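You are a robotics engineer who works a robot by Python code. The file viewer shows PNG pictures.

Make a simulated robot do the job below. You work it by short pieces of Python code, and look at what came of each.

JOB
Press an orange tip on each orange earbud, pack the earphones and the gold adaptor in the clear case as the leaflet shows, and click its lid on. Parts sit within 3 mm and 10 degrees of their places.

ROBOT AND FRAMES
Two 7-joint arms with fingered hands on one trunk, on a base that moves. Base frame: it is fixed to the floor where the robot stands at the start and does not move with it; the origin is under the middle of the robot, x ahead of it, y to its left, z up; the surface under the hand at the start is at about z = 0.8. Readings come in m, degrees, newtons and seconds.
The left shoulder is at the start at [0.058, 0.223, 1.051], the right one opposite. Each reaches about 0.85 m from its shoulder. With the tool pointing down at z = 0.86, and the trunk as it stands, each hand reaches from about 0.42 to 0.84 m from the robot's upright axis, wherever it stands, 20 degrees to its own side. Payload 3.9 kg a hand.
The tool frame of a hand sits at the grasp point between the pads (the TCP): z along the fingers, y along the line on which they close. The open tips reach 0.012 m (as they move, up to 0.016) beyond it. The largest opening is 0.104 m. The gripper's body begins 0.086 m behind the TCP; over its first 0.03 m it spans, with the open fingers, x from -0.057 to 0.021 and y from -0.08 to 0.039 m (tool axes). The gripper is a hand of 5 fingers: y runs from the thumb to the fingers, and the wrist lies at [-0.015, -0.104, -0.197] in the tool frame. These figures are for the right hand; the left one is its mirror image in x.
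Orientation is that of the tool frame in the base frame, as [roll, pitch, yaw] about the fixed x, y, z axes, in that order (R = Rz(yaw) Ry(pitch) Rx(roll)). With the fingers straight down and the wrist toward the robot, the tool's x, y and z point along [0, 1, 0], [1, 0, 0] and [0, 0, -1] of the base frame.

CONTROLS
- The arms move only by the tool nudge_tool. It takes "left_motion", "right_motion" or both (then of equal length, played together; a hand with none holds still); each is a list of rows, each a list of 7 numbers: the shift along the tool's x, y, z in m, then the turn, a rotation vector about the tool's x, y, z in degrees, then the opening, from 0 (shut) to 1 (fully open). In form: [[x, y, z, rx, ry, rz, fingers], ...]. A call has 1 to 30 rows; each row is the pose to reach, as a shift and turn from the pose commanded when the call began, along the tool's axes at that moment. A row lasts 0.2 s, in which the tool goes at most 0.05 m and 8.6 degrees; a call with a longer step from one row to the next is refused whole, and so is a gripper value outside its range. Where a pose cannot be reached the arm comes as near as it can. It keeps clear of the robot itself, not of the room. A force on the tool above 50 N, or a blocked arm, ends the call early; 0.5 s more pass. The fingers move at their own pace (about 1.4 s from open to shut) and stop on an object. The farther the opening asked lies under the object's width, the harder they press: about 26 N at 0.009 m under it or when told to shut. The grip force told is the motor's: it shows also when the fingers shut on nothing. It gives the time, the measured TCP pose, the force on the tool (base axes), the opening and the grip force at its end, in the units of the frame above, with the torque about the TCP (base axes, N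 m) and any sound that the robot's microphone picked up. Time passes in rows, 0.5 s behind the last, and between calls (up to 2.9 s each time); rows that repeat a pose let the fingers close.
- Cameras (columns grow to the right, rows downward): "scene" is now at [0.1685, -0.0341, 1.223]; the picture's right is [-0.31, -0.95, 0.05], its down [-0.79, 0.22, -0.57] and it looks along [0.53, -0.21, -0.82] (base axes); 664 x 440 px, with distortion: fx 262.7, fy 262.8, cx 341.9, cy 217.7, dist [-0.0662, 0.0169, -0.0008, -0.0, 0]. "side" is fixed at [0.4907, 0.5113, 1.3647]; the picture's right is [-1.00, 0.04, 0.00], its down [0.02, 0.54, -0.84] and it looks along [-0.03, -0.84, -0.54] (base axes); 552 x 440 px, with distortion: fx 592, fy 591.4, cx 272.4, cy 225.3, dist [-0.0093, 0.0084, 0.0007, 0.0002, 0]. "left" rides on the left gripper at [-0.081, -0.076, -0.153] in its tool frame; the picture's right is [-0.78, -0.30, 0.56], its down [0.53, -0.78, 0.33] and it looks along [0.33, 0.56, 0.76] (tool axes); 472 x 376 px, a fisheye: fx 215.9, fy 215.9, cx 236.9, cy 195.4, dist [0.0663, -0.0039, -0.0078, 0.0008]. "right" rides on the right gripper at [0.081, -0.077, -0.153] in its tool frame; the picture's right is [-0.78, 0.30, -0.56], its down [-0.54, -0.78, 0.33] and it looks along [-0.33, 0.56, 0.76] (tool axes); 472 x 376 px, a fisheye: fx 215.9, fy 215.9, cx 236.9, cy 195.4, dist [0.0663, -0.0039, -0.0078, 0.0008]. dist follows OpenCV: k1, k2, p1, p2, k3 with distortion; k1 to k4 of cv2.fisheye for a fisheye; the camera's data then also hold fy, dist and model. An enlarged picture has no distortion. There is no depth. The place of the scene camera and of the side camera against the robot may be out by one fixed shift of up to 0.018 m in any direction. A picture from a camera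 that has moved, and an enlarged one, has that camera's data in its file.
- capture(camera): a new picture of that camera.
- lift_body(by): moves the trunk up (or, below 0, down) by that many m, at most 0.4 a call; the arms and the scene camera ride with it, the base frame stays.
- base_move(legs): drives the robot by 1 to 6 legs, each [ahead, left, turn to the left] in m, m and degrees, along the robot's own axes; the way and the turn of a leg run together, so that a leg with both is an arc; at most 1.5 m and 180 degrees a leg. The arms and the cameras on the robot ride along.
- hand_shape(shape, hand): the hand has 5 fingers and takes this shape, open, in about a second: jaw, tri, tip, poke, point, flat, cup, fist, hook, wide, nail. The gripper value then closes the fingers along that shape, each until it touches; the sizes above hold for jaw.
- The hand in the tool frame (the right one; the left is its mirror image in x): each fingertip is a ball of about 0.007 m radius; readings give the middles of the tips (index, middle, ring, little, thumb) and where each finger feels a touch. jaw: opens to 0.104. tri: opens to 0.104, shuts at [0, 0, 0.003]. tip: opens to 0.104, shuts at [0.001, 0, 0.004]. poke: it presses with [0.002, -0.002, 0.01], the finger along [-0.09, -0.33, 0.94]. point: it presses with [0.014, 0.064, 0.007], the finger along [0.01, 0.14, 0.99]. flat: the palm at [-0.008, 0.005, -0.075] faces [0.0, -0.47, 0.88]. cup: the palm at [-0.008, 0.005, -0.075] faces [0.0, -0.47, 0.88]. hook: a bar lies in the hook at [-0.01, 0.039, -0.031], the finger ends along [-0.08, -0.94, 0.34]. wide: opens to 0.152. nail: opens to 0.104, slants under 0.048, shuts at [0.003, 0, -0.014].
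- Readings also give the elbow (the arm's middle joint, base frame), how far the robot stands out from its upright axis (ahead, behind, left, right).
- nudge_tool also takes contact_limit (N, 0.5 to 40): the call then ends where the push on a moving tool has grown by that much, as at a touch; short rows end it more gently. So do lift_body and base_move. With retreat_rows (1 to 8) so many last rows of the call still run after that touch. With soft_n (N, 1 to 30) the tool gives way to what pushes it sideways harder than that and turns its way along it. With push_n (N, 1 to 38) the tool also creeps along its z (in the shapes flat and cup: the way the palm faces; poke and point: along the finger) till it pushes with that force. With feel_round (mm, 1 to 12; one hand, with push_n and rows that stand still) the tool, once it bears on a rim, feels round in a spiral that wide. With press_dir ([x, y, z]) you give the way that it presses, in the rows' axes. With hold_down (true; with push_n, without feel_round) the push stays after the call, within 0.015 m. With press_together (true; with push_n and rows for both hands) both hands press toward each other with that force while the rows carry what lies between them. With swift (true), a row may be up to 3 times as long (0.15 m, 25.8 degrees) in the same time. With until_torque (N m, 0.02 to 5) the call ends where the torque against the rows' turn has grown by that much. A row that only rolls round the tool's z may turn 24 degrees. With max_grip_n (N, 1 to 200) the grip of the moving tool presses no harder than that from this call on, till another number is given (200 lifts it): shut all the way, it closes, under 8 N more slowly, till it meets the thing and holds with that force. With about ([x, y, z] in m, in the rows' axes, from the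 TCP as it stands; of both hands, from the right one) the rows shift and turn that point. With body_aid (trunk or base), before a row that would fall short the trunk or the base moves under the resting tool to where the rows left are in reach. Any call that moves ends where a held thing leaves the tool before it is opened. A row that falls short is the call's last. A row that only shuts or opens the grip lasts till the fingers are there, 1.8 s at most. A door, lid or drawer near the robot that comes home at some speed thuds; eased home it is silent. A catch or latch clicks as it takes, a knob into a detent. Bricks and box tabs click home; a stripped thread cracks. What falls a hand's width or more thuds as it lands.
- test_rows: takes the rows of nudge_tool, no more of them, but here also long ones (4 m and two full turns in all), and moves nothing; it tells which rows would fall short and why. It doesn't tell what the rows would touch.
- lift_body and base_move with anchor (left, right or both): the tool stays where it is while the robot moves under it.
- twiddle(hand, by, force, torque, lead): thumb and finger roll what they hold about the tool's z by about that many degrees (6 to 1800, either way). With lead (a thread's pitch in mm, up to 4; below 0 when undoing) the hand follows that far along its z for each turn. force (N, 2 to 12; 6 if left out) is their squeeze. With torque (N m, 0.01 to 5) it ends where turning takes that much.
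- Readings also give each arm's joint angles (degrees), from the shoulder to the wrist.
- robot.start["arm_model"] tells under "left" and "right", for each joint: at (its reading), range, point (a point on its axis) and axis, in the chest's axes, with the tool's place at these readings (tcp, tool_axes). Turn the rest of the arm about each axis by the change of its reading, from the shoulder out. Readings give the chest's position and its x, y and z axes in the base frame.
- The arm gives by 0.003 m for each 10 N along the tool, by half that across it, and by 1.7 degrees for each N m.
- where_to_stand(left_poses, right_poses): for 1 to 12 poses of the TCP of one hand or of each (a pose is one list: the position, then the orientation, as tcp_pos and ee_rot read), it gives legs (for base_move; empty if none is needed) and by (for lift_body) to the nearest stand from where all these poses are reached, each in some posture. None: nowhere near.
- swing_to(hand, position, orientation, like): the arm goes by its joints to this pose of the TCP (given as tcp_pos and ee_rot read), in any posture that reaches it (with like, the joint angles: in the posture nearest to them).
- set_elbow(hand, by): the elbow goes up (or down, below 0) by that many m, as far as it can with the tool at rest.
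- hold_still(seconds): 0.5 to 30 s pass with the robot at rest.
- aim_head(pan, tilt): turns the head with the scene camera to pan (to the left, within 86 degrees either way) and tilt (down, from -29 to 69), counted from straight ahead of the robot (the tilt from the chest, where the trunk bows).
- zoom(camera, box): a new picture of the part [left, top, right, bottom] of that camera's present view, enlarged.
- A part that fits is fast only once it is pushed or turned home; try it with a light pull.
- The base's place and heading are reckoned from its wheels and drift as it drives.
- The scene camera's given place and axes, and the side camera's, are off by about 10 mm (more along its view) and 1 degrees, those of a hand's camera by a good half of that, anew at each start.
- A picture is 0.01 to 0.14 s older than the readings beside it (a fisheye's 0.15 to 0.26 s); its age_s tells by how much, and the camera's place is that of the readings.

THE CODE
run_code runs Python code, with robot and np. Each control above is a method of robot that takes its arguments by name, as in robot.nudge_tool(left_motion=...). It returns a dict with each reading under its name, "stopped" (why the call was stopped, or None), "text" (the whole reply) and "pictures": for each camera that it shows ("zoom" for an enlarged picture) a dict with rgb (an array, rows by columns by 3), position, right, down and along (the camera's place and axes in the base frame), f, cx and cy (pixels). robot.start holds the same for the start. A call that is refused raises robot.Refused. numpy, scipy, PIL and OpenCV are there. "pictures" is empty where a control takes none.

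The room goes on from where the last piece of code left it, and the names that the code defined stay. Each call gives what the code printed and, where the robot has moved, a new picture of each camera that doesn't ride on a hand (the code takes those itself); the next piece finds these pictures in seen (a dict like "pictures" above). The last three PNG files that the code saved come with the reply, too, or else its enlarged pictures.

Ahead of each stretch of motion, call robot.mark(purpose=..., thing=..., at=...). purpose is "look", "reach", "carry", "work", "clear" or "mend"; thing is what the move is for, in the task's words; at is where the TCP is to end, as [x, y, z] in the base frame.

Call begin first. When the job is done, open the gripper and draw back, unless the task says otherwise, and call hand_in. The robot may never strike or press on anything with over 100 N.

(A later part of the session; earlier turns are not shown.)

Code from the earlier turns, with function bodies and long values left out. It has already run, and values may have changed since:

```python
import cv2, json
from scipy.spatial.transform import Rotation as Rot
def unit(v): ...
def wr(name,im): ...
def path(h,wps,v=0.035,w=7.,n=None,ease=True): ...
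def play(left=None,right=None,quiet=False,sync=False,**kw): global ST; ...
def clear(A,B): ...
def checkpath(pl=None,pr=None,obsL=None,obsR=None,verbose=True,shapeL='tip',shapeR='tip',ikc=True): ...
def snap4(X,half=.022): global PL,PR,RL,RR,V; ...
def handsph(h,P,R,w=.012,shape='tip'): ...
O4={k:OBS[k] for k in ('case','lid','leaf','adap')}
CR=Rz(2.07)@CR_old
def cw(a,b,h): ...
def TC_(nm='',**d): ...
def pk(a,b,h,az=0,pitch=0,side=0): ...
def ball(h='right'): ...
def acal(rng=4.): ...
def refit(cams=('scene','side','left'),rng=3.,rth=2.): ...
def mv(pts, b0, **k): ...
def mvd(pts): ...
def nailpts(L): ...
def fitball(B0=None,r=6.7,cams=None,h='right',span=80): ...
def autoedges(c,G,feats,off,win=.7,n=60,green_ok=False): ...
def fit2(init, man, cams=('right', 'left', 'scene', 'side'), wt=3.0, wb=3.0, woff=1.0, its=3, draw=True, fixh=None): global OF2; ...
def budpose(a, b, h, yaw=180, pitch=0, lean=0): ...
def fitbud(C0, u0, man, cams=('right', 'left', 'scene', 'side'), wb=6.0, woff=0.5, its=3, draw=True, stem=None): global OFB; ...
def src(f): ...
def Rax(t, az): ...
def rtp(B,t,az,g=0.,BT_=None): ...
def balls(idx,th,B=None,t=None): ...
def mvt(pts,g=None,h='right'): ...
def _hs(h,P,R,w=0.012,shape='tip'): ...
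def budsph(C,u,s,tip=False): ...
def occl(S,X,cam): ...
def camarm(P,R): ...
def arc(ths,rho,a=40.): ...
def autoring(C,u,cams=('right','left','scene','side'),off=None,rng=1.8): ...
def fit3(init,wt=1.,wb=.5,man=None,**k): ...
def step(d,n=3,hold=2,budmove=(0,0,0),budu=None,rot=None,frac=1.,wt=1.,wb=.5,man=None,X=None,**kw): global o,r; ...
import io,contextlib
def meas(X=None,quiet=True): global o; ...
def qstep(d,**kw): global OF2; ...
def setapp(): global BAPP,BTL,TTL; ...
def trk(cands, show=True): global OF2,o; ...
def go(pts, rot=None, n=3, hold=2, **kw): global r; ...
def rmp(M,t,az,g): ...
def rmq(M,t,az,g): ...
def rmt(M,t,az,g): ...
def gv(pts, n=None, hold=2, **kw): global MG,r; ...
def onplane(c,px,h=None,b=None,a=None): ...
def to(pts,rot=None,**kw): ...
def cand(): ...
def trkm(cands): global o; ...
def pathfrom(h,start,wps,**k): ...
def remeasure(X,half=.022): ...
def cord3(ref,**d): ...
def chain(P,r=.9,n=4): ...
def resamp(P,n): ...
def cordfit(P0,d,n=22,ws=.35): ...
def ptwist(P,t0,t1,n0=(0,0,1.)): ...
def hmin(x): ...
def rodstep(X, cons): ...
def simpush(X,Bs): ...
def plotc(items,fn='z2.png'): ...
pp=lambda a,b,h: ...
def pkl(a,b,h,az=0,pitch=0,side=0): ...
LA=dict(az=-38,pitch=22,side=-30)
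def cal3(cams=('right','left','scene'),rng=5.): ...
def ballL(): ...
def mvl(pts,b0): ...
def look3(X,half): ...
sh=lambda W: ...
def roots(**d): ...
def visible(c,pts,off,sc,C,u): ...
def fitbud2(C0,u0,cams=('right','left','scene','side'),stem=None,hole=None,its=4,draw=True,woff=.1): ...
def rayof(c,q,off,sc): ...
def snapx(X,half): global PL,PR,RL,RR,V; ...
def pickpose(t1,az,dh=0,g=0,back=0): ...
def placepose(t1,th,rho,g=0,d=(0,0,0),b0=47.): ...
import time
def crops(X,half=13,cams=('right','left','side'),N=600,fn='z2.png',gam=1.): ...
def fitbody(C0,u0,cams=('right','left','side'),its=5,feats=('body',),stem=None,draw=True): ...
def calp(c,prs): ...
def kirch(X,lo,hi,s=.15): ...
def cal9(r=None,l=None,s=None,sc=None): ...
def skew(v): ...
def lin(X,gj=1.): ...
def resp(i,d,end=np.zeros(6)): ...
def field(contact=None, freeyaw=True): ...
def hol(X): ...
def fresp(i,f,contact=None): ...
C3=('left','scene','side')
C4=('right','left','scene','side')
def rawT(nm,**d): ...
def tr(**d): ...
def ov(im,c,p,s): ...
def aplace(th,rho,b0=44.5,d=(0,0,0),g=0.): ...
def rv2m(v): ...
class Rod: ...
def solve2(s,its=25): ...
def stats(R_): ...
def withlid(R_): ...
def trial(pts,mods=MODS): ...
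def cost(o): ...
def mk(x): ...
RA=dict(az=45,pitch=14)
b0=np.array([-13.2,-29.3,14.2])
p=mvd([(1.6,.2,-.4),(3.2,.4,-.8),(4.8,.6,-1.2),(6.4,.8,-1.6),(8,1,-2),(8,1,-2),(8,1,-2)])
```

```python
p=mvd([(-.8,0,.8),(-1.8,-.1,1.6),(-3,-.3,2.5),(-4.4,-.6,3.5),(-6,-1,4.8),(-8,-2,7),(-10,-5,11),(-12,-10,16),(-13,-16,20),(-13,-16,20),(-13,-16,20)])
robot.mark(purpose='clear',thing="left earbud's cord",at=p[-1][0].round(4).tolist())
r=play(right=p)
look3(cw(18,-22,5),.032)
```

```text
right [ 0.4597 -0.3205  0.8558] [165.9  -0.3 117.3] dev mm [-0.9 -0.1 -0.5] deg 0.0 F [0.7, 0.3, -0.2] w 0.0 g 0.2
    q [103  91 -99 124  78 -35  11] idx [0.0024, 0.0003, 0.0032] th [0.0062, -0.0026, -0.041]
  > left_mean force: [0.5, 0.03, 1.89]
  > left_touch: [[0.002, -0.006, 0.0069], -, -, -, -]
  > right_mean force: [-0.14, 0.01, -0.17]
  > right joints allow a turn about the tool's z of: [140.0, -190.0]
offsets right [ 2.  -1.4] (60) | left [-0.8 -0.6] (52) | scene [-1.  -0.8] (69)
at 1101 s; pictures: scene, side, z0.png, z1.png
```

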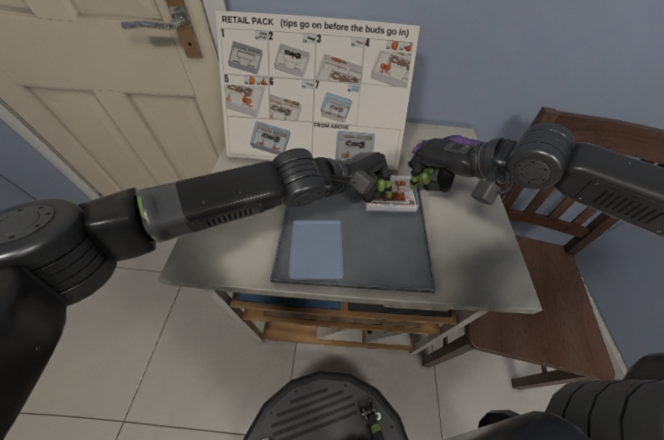

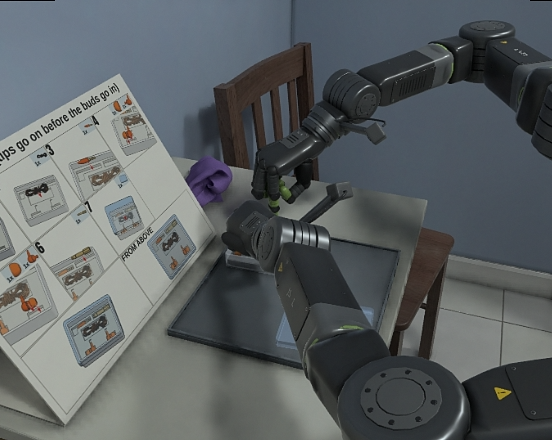

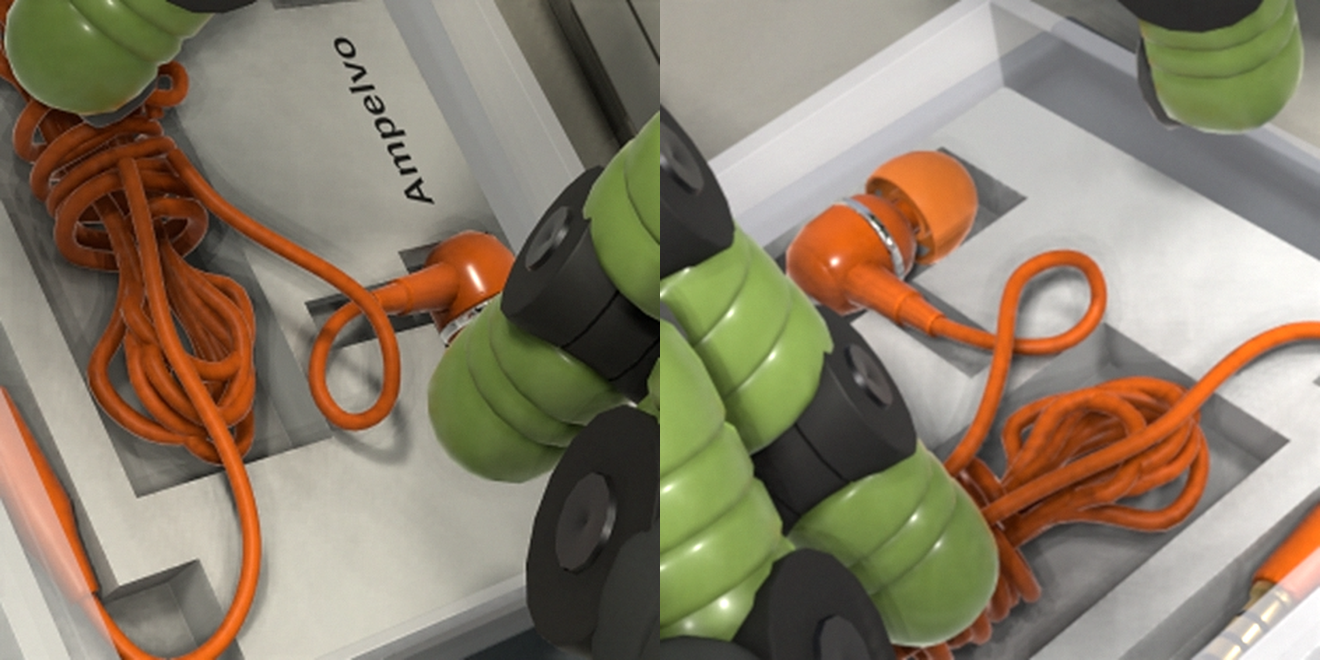

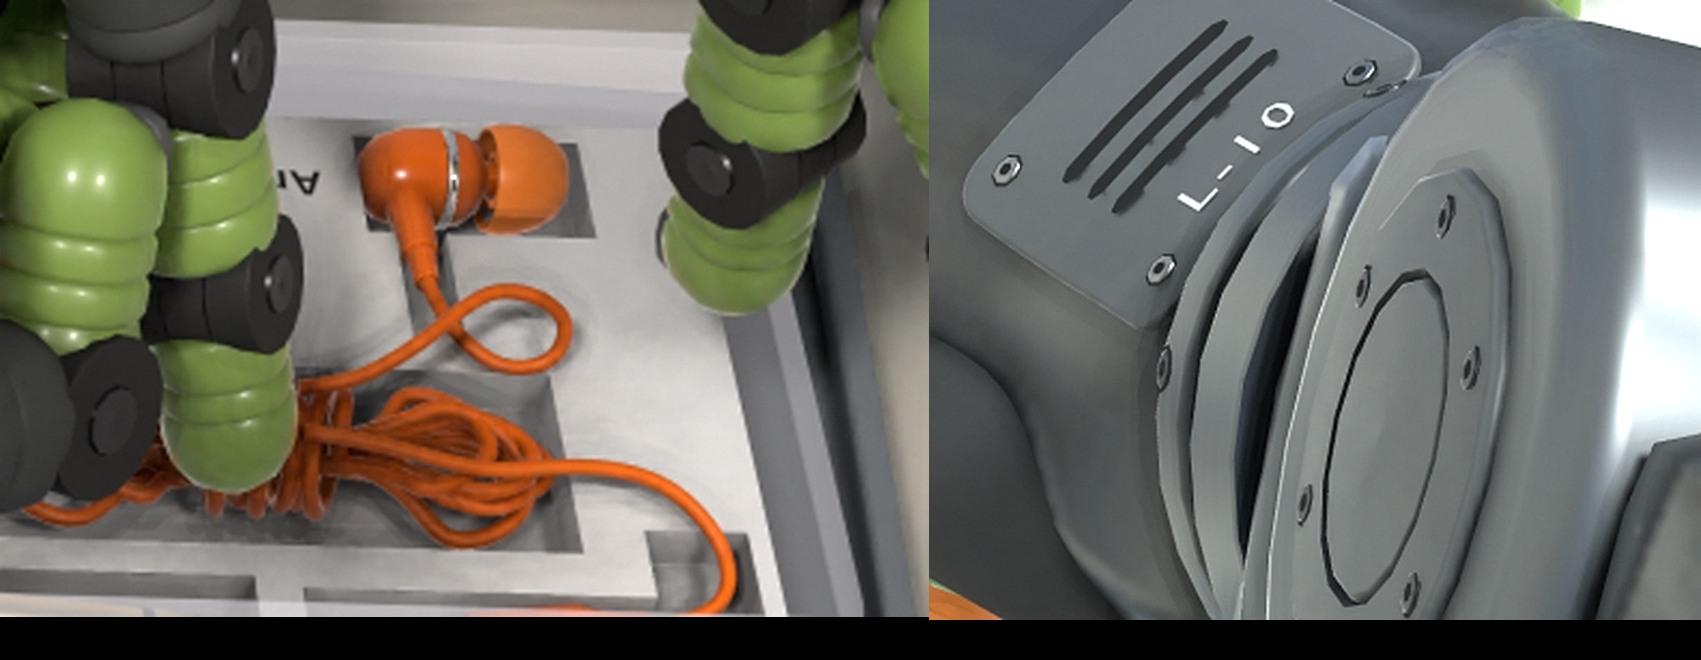

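```python
p0=mvl([(-.3,0,1.5),(-.5,.2,4),(-.5,1,8)],np.zeros(3))
park=(np.array([0.4178,-0.0617,0.8849]),Rot.from_euler('xyz',[180,35,73.9],degrees=True).as_matrix(),1.)
p=p0+pathfrom('left',p0[-1],[pkl(-7,22,36,**LA),pkl(-14,95,58,az=-18,pitch=10,side=-32),park],v=.03)
robot.mark(purpose='clear',thing='hank',at=park[0].round(4).tolist())
r=play(left=p+[p[-1]]*2)
with contextlib.redirect_stdout(io.StringIO()): snap4(cw(15,5,0),.05)
refit()
with contextlib.redirect_stdout(io.StringIO()): snap4(cw(38,-27,2),.022)
CL,uL=fitbody((40.8,-22.6,-.4),(.0,-1,.03),cams=C3,feats=('body','sil'),draw=False)
with contextlib.redirect_stdout(io.StringIO()): snap4(cw(38,27,2),.022)
CRb,uRb=fitbody((39.5,22.2,.6),(0,1,-.1),cams=C4,feats=('body','sil'),draw=False)
snap4(cw(8,-2,2),.042)
```

```text
left [ 0.4192 -0.0629  0.8841] [179.9  34.9  73.9] dev mm [ 1.4 -1.2 -0.8] deg 0.1 F [-0.3, -0.8, -0.5] w 0.0 g 0.0
    q [ 91  34 -84 126  51 -58  96] idx [-0.0022, -0.0006, 0.0026] th [-0.0068, -0.0047, -0.0403]
  > left_mean force: [-0.55, 0.54, 0.16]
  > right_mean force: [-0.38, -0.19, 0.47]
  > left joints allow a turn about the tool's z of: [40.0, -150.0]
case moved [ 0.73 -0.45  0.04] score 204 CH -17.4
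offsets right [ 2. -3.] (65) | left [-0.8  1.6] (76) | scene [-1.  -0.2] (84) | side [-0.4  0.2] (82)
n {'left': (51, 20), 'scene': (59, 21), 'side': (52, 20)} scale -0.4% tip gap 0.19 doff [-0.   0.1  0.  -0.1  0.1  0. ]
bud [ 41.3 -22.5  -0.3] elev 4.3 yaw -1.5 dome centre [ 41.  -32.2   0.4]
n {'right': (54, 18), 'left': (42, 22), 'scene': (53, 22), 'side': (41, 22)} scale -1.0% tip gap -0.22 doff [-0.   0.3 -0.   0.  -0.3 -0.2  0.2 -0.1]
bud [39.9 23.2  0. ] elev -4.3 yaw -3.9 dome centre [39.3 32.8 -0.7]
[('right', 660), ('left', 660), ('scene', 929), ('side', 772)]
at 1104 s; pictures: scene, side, z0.png, z1.png
```

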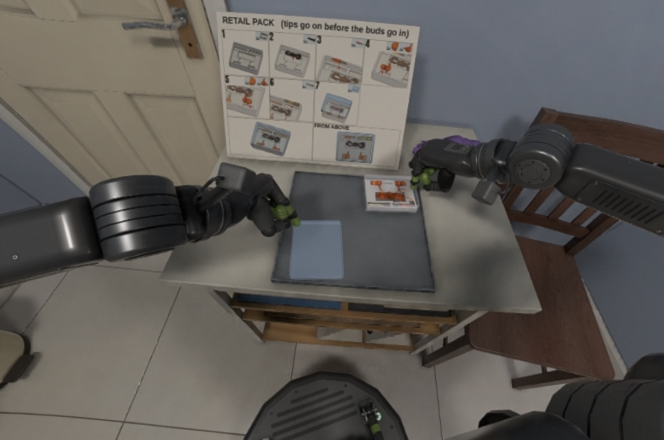

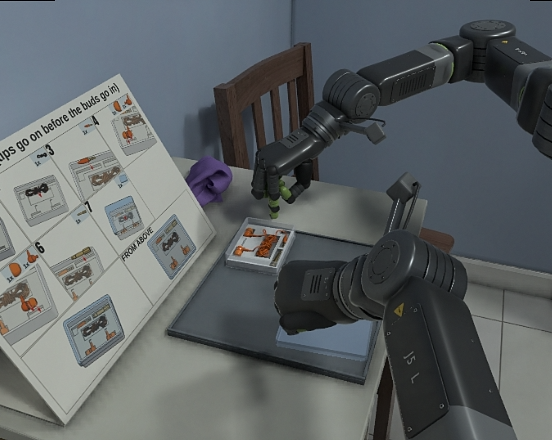

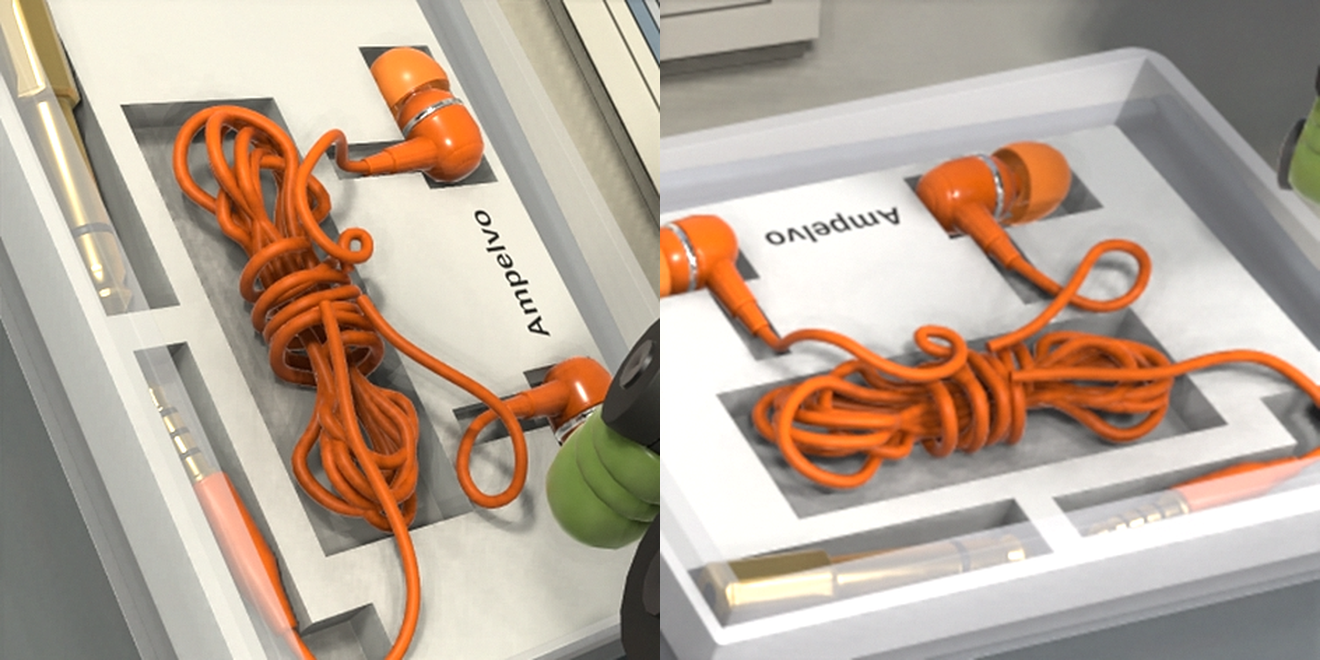

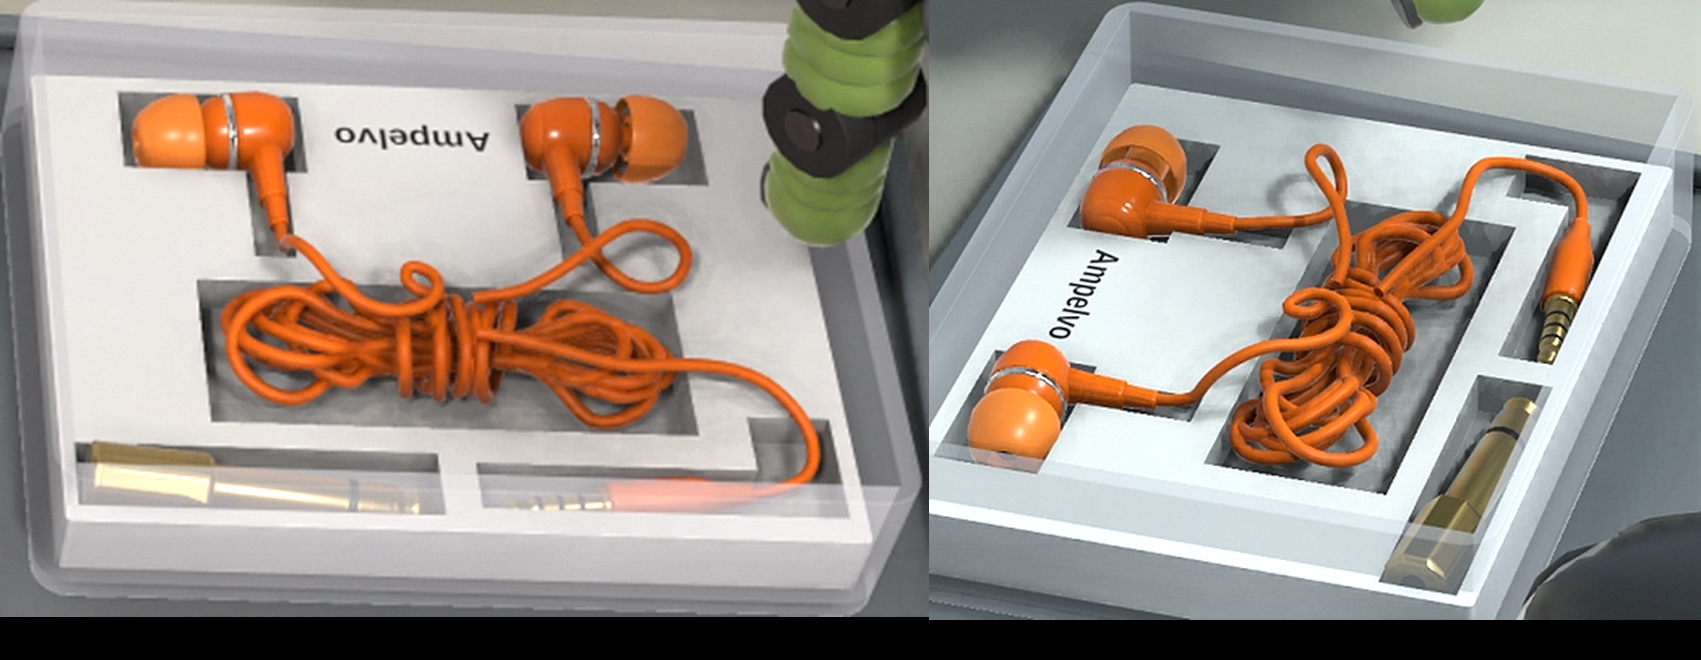

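```python
def total(C,u,Se):
    s=Se-C;s=unit(s-u*(s@u))@CR;uc=u@CR;sg=np.sign(uc[1]);Rn=np.c_[[-1,0,0],[0,sg,0]];Rn=np.c_[Rn,np.cross(Rn[:,0],Rn[:,1])];Ra=np.c_[s,uc,np.cross(s,uc)]
    print('   stem elev %.1f'%np.degrees(np.arcsin(s[2])),'total %.1f'%np.degrees(Rot.from_matrix(Ra@Rn.T).magnitude()))
H1,H2,H3=(-12.3,32.4,0),(-12.3,-32.4,0),(12.3,32.4,0)
calp('right',[(H1,(121,104)),(H2,(326,555)),(H3,(272,98))]);calp('left',[(H1,(800,518)),(H2,(1226,426)),(H3,(716,395))]);calp('scene',[(H1,(212,421)),(H2,(697,435)),(H3,(198,281))]);calp('side',[(H1,(1386,493)),(H2,(1514,226)),(H3,(1205,464))])
total(CL,uL,TC_('L stem',left=(1019,262),scene=(576,222),side=(1232,223)))
total(CRb,uRb,TC_('R stem',right=(362,167),left=(768,335),scene=(280,233),side=(1158,397)))
TC_('L root',right=(362,298),left=(992,347),scene=(474,298),side=(1337,288));TC_('plug root',right=(327,303),left=(1013,377),scene=(478,333),side=(1379,291))
dL=dict(right=[(362,298),(385,332),(430,365),(480,392),(510,422),(522,460),(512,495),(488,502),(466,480),(466,445),(485,418),(512,407)],left=[(992,347),(1030,330),(1065,295),(1090,260),(1115,244),(1140,252),(1144,278),(1125,302),(1095,305),(1060,290),(1019,262)],scene=[(474,298),(520,290),(570,262),(610,235),(645,225),(678,240),(686,265),(668,287),(635,286),(605,265),(576,222)],side=[(1337,288),(1345,255),(1338,215),(1322,180),(1310,157),(1320,147),(1335,158),(1342,185),(1332,210),(1300,220),(1232,223)])
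cord3('right',**dL)
dR=dict(right=[(345,262),(362,258),(369,246),(360,233),(346,238),(345,255),(330,250),(310,220),(303,180),(318,145),(336,133),(342,155),(350,168)],left=[(975,355),(950,358),(925,345),(921,333),(938,329),(957,342),(955,365),(925,377),(885,365),(845,342),(805,334),(786,342),(775,342)],scene=[(445,300),(420,292),(405,278),(414,265),(432,272),(437,295),(410,310),(370,308),(335,285),(312,255),(292,240),(284,243)],side=[(1340,305),(1310,316),(1290,312),(1295,299),(1322,293),(1345,308),(1335,333),(1295,345),(1250,350),(1215,370),(1195,395),(1170,398)])
cord3('scene',**dR);
TC_('plug tip',right=(153,390),scene=(503,502),side=(1545,361));TC_('plug body start',right=(207,478),left=(1183,497),scene=(611,497),side=(1560,298));TC_('plug end',right=(291,630),scene=(758,492),side=(1581,222))
TC_('ad ring',right=(92,232),left=(960,556),scene=(352,497),side=(1503,436));TC_('ad base',left=(716,592),scene=(90,472),side=(1412,580));TC_('ad apex',right=(124,308),scene=(440,505))
```

```text
right [[2.3, -2.9], [2.1, -3.2], [2.2, -2.4]] was [ 2. -3.]
left [[-1.0, 1.2], [-1.3, 1.9], [-0.9, 1.4]] was [-0.8  1.6]
scene [[-1.2, -0.3], [-1.2, -0.0], [-0.9, -0.3]] was [-1.  -0.2]
side [[-0.3, 0.0], [-0.3, 0.0], [-0.4, 0.2]] was [-0.4  0.2]
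L stem [ 24.6 -21.4   0.9] [-0.4 -0.   0.4 -0.2  0.4  0. ]
   stem elev 4.2 total 6.2
R stem [22.2 19.6 -0.3] [ 0.1  0.1 -0.5 -0.3  0.4 -0.2  0.6  0.3]
   stem elev -1.8 total 6.1
L root [ 4.6 -3.2  6.5] [-0.1  0.1 -0.4  0.1  0.   0.2 -0.  -0.6]
plug root [-1.4 -3.   6.7] [-0.2  0.1 -0.2 -0.1  0.1 -0.1  0.1 -0.1]
(362, 298) [ 4.2 -3.4  7.2] 0.10
(385, 332) [ 5.2 -8.6  7.2] 0.24
(430, 365) [  8.1 -15.    9. ] 0.27
(480, 392) [ 12.  -20.7  11. ] 0.06
(510, 422) [ 13.1 -25.9  12.2] 0.17
(522, 460) [ 15.7 -30.2   8.6] 0.11
(512, 495) [ 14.  -33.5   5.8] 0.31
(488, 502) [ 12.7 -32.7   2.6] 0.17
(466, 480) [ 12.4 -28.6   1. ] 0.27
(466, 445) [ 14.1 -24.5   2.2] 0.09
(485, 418) [ 19.2 -21.7   2.4] 0.20
(512, 407) [ 13.2 -24.5  13.6] 0.82
(445, 300) [3.6 1.  7.4] 0.65
(420, 292) [5.9 3.8 6.2] 0.19
(405, 278) [7.5 5.9 7.2] 0.33
(414, 265) [8.4 4.9 8.8] 0.54
(432, 272) [8.2 2.3 7.8] 0.46
(437, 295) [4.4 2.  7.4] 0.30
(410, 310) [1.3 6.1 7.8] 0.27
(370, 308) [ 0.6 11.7  8.8] 0.65
(335, 285) [ 3.8 16.2  9.6] 0.56
(312, 255) [ 8.6 18.8 10. ] 0.08
(292, 240) [13.  20.7  8. ] 0.35
(284, 243) [18.9 20.   1. ] 0.18
plug tip [-23.4  -5.7  -2.4] [-0.1 -0.3  0.4  0.5 -0.4 -0.1]
plug body start [-22.6 -19.1  -0.8] [ 0.2  0.2 -0.1  0.4 -0.3 -0.2  0.2 -0.4]
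plug end [-20.2 -39.1  -1.7] [-0.2  0.5 -0.6 -0.3  0.1 -0.3]
ad ring [-23.6  14.9  -0.7] [-0.   0.1 -0.1  0.1  0.1 -0.3  0.2  0. ]
ad base [-20.7  49.   -0.4] [-0.3  0.1  0.3 -0.3  0.2  0. ]
ad apex [-24.9   3.8   0.1] [-0.4  0.3 -0.  -0.5]
at 1104 s; pictures: none, as the robot has not moved
```

```python
snap4(cw(-22,-22,-1),.026)
z=robot.zoom(camera='scene',box=[330,125,382,168])['pictures']['zoom']['rgb']
z2=robot.zoom(camera='side',box=[140,205,210,290])['pictures']['zoom']['rgb']
H=660;wr('z2.png',np.hstack([cv2.resize(i,(int(i.shape[1]*H/i.shape[0]),H),interpolation=cv2.INTER_CUBIC) for i in (z,z2)]))
```

```text
[('right', 660), ('left', 660), ('scene', 929), ('side', 772)]
at 1104 s; pictures: z0.png, z1.png, z2.png
```

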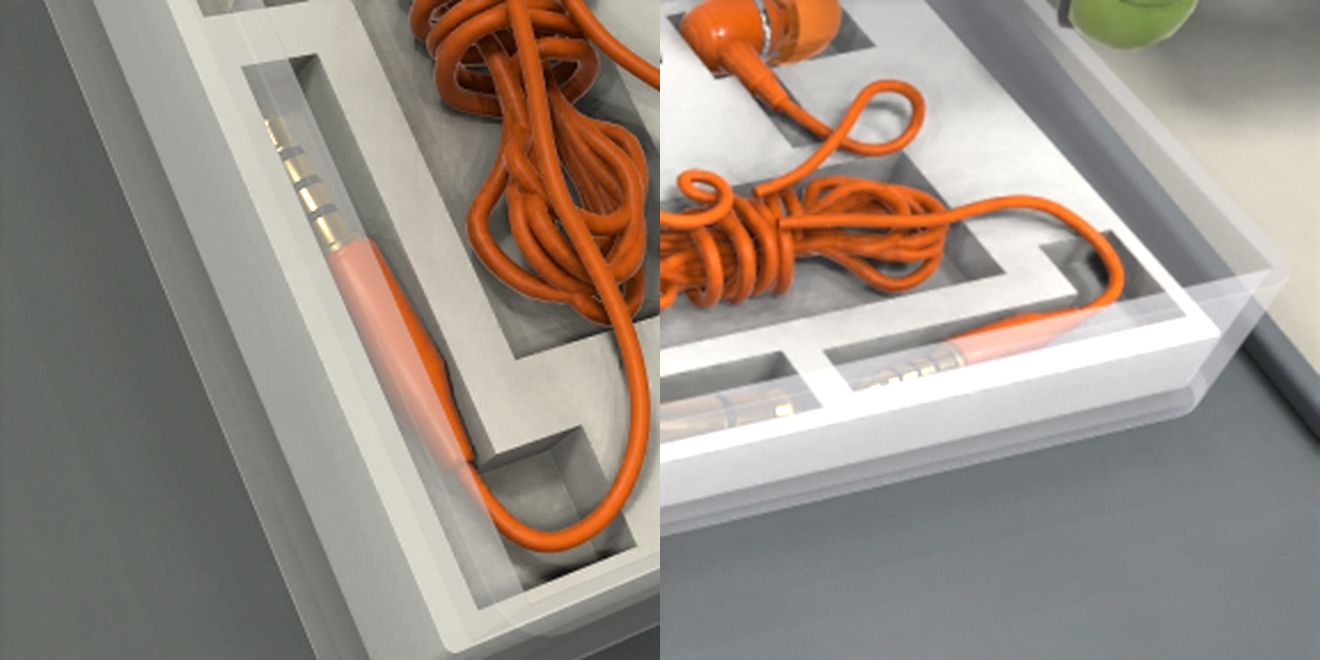

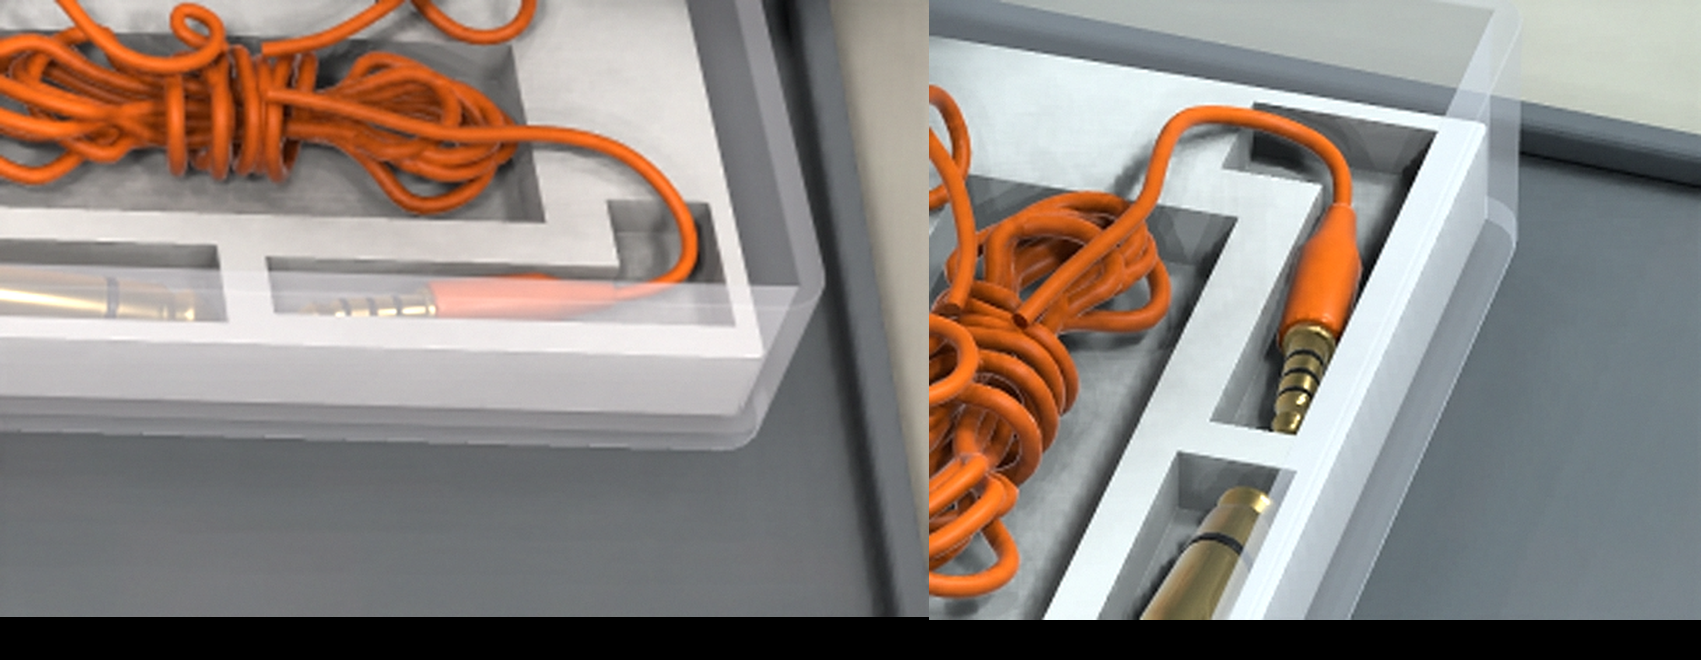

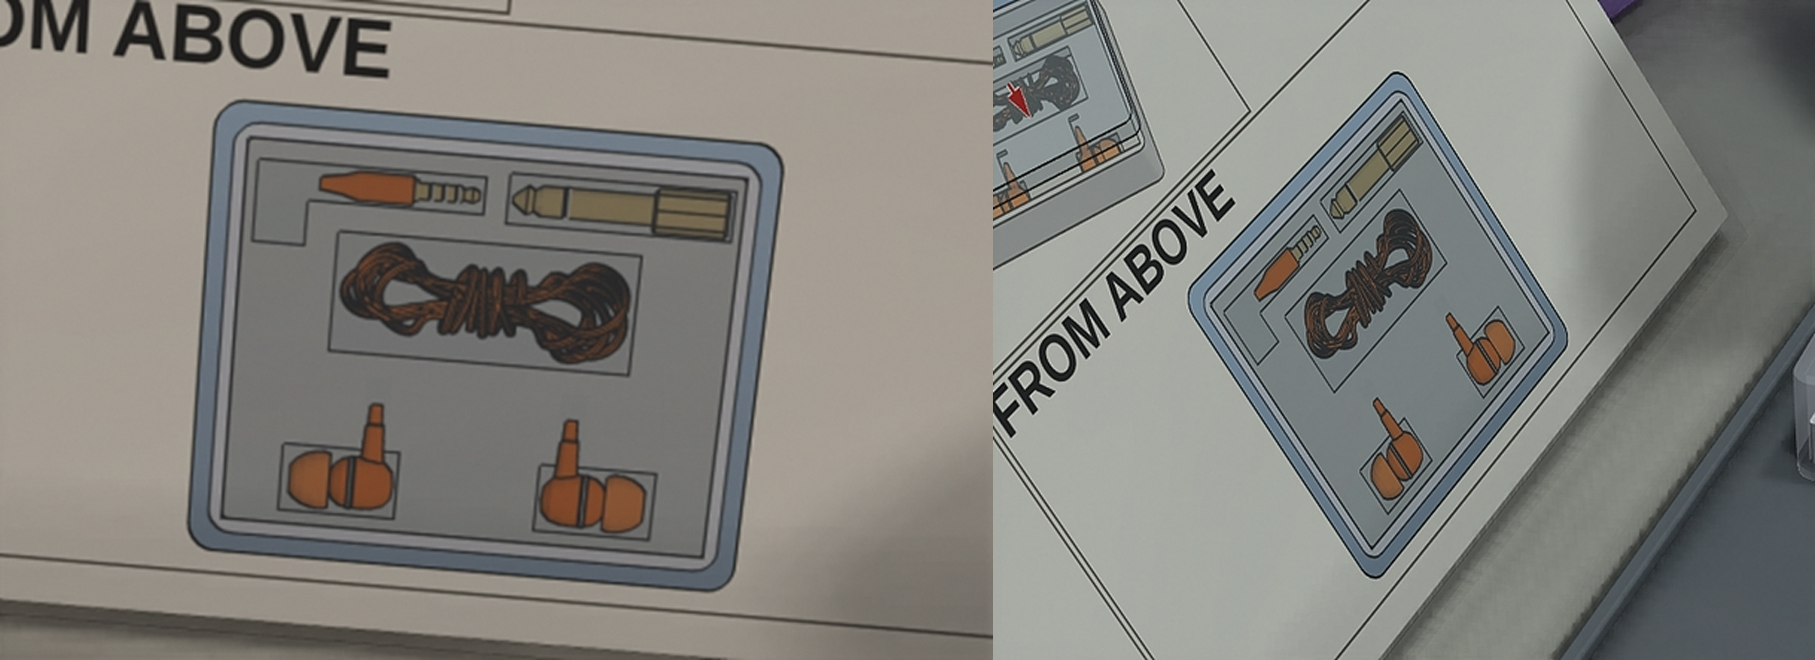

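```python
P1,P2,P3=(-18.6,-2,0),(-25.8,-2,0),(-25.8,-50.4,0)
calp('right',[(P1,(316,55)),(P2,(242,65)),(P3,(478,609)),(H2,(515,359))]);calp('scene',[(P1,(267,257)),(P2,(273,321)),(P3,(734,326)),(H2,(545,221))]);calp('side',[(P1,(1209,420)),(P2,(1298,435)),(P3,(1438,130)),(H2,(1237,216))]);calp('left',[(P1,(822,349)),(H2,(1004,272))])
A_=[TC_('ring1',right=(291,155),scene=(346,307),side=(1296,399)),TC_('ring3',right=(322,212),scene=(397,305),side=(1304,361)),TC_('body start',right=(349,247),scene=(435,301),side=(1311,331),left=(956,352)),TC_('end',right=(465,463),scene=(616,292),side=(1343,208),left=(1097,311))]
print(unit(A_[0]-A_[-1])@CR,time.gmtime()[3:6])
```

```text
right [[2.5, -3.0], [2.4, -3.4], [2.2, -3.5], [2.0, -3.0]] was [ 2.2067 -2.8475]
scene [[-1.1, -0.6], [-1.4, 0.5], [-1.3, -0.2], [-1.1, -0.2]] was [-1.077  -0.2237]
side [[-0.7, 0.0], [-0.1, 0.2], [-0.0, 0.1], [-0.0, 0.1]] was [-0.3356  0.0765]
left [[-1.3, 1.1], [-1.1, 1.5]] was [-1.0746  1.4957]
ring1 [-23.5  -9.9  -1.7] [ 0.1  0.  -0.2  0.4 -0.2 -0.3]
ring3 [-22.9 -15.4  -1.7] [ 0.1  0.  -0.2  0.2 -0.  -0.2]
body start [-22.6 -19.2  -1.1] [-0.1  0.2 -0.3  0.1  0.  -0.3 -0.  -0.1]
end [-21.2 -39.3  -0.7] [-0.1  0.3  0.5  0.2  1.  -1.1 -1.5 -0.1]
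[-0.0786  0.9962 -0.0363] (18, 17, 47)
at 1104 s; pictures: none, as the robot has not moved
```

```python
p=path('right',[pk(-12,-36,27,**RA),pk(-21.5,-30,22,**RA),pk(-21.5,-30,15.5,**RA)],v=.01)
checkpath(None,p,None,{'case':O4['case']},shapeL='poke',shapeR='poke');print(clear(handsph('right',*pk(-21.3,-30,8.4,**RA)[:2],shape='poke'),O4['case']))
robot.mark(purpose='mend',thing='plug: slide it to its place in the slot',at=pk(-21.5,-28,8.5,**RA)[0].round(4).tolist())
r=play(right=p+[p[-1]]*2)
with contextlib.redirect_stdout(io.StringIO()): snap4(cw(15,5,0),.05)
acal(3.)
snap4(cw(-20,-26,6),.026)
B=fitball()
```

```text
4 rows {'r-case': (0.9, 3), 'r-low': (20.3, 3), 'r-ikerr': (-0.0, 3), 'r-margin': (15.6, 2), 'r-tab': (157.0, 3), 'hands': (210.5, 3)} {'left': [91, 34, -84, 126, 51, -58, 96], 'right': [76, 91, -77, 128, 69, -31, 19]}
(np.float64(-0.0), 0, 27)
right [ 0.4439 -0.3042  0.8383] [166.2   0.  117.9] dev mm [ 0.4 -1.  -0.2] deg 0.4 F [-0.2, 0.2, -0.6] w 0.0 g 0.0
    q [ 100   91 -101  128   70  -33   17] idx [0.0024, 0.0003, 0.0032] th [0.0062, -0.0026, -0.041]
  > left_mean force: [0.61, -0.03, 0.0]
  > right_mean force: [0.24, 0.16, 0.12]
  > right joints allow a turn about the tool's z of: [130.0, 0.0]
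offsets right [ 0.8 -3. ] (47) | left [-0.8  1.2] (67) | scene [-1.  0.] (72) | side [-0.4  0.2] (73)
[('right', 660), ('left', 660), ('scene', 929), ('side', 772)]
ball seen [-20.5 -30.9  16.1] r 6.7 kin [-20.  -30.7  16.4] n {'right': 8, 'left': 12, 'scene': 12, 'side': 9} rms 0.39
at 1106 s; pictures: scene, side, z0.png, z1.png
```

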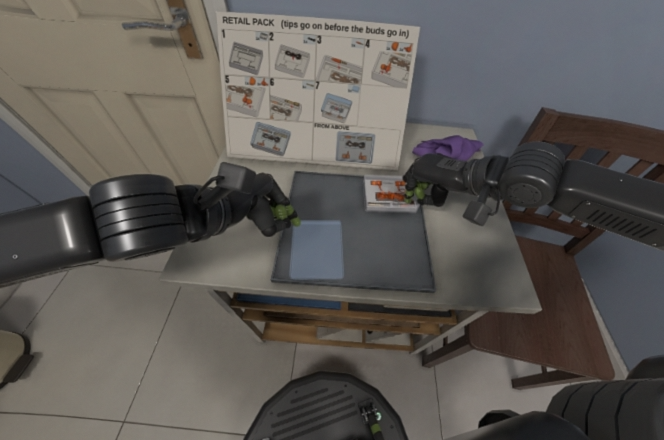

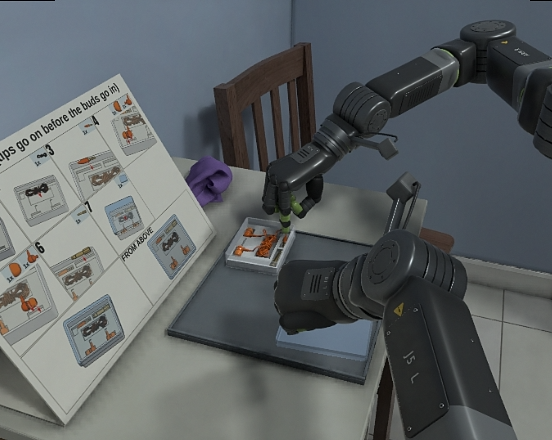

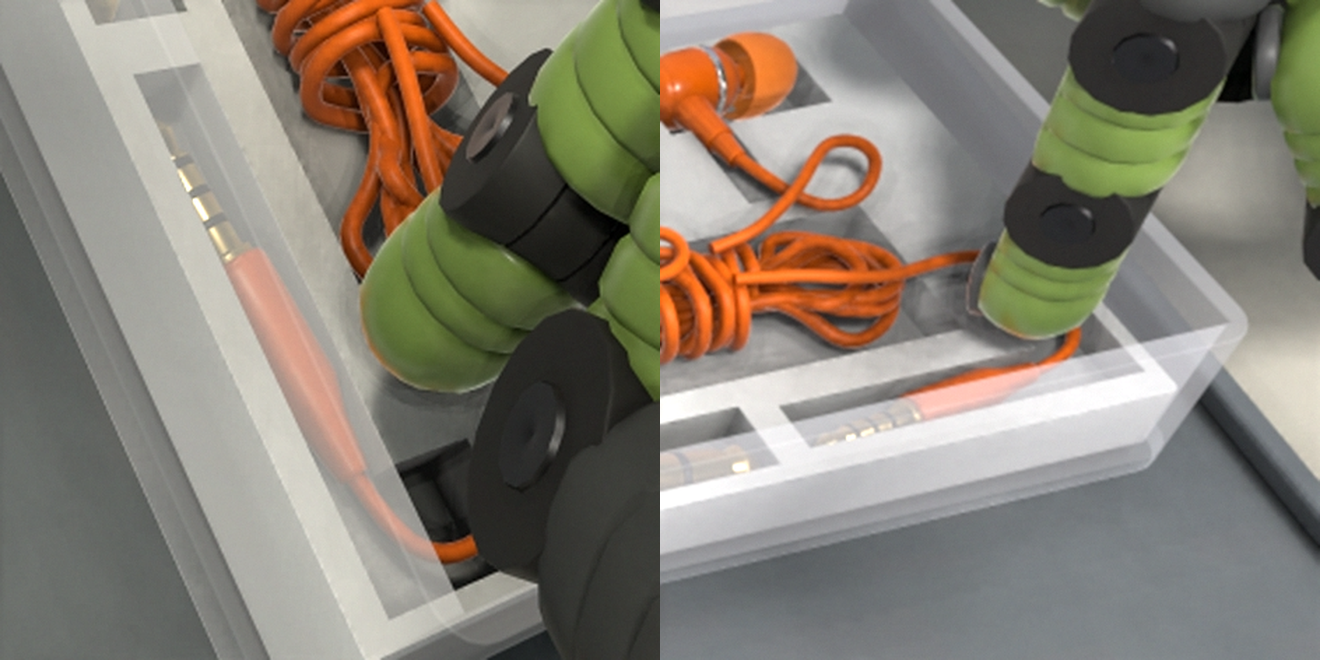

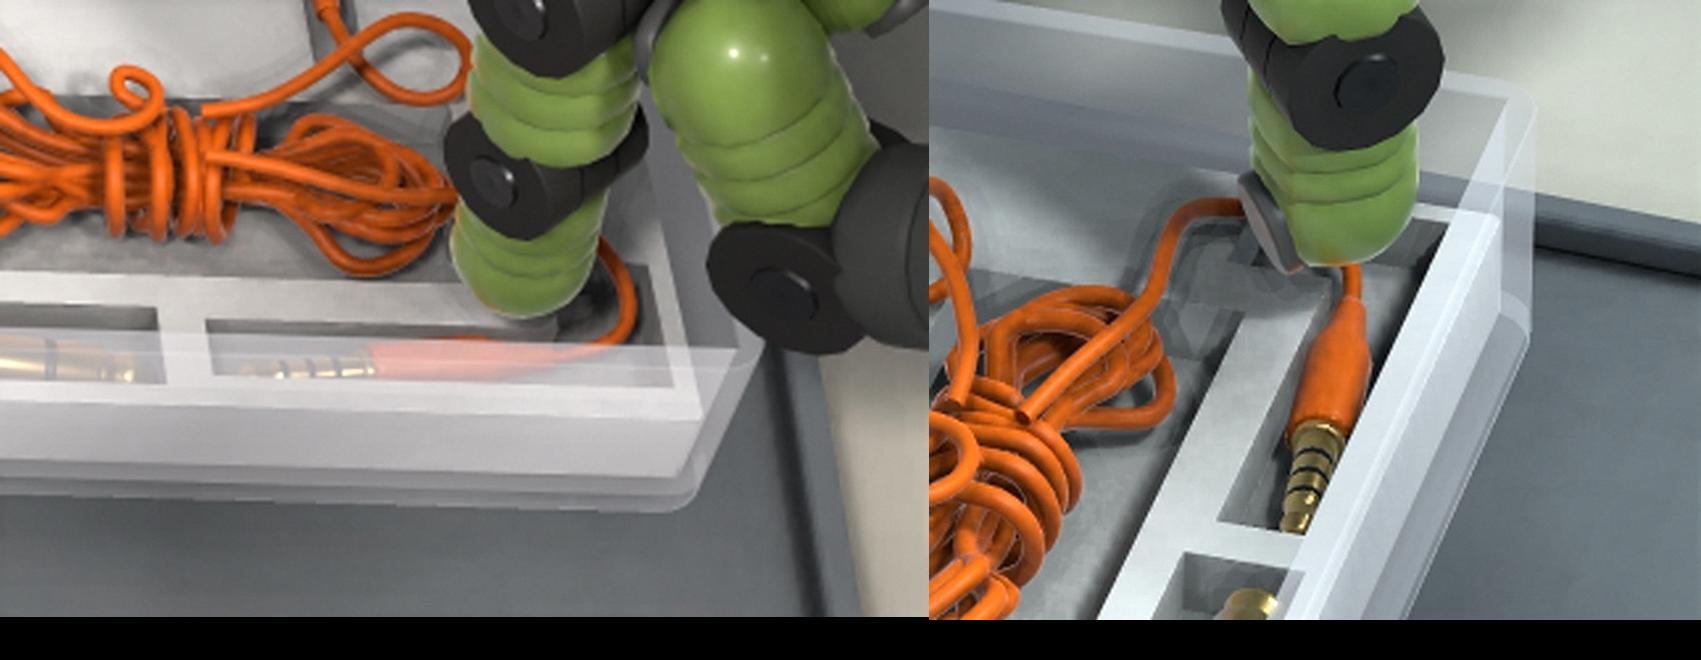

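```python
b0=B.copy()
p=mv([(-20.6,-31.2,13.5),(-20.7,-31.4,11.2),(-20.8,-31.4,9.6),(-20.8,-31.2,8.7),(-20.8,-30.6,8.3),(-20.8,-29.8,8.2),(-20.8,-29,8.2),(-20.8,-28.2,8.2),(-20.8,-28.2,8.2),(-20.8,-28.2,8.2)],b0)
r=play(right=p,contact_limit=3.)
snap4(cw(-20,-26,6),.026)
B=fitball((-20.8,-28.2,8.5))
```

```text
right [ 0.4441 -0.2993  0.8306] [166.2   0.  117.9] dev mm [-0.   1.2 -0. ] deg 0.4 F [-0.6, -0.3, 0.0] w 0.0 g 0.0
    q [  99   91 -101  128   67  -32   20] idx [0.0024, 0.0003, 0.0032] th [0.0062, -0.0026, -0.041]
  > left_mean force: [-0.2, 0.03, -0.36]
  > right_mean force: [0.21, 0.07, 0.02]
  > right joints allow a turn about the tool's z of: [130.0, 0.0]
[('right', 660), ('left', 660), ('scene', 929), ('side', 772)]
ball seen [-21.8 -26.3  12. ] r 6.9 kin [-21.5 -26.4   8.6] n {'right': 16, 'left': 11, 'scene': 14, 'side': 7} rms 0.95
at 1108 s; pictures: scene, side, z0.png, z1.png
```

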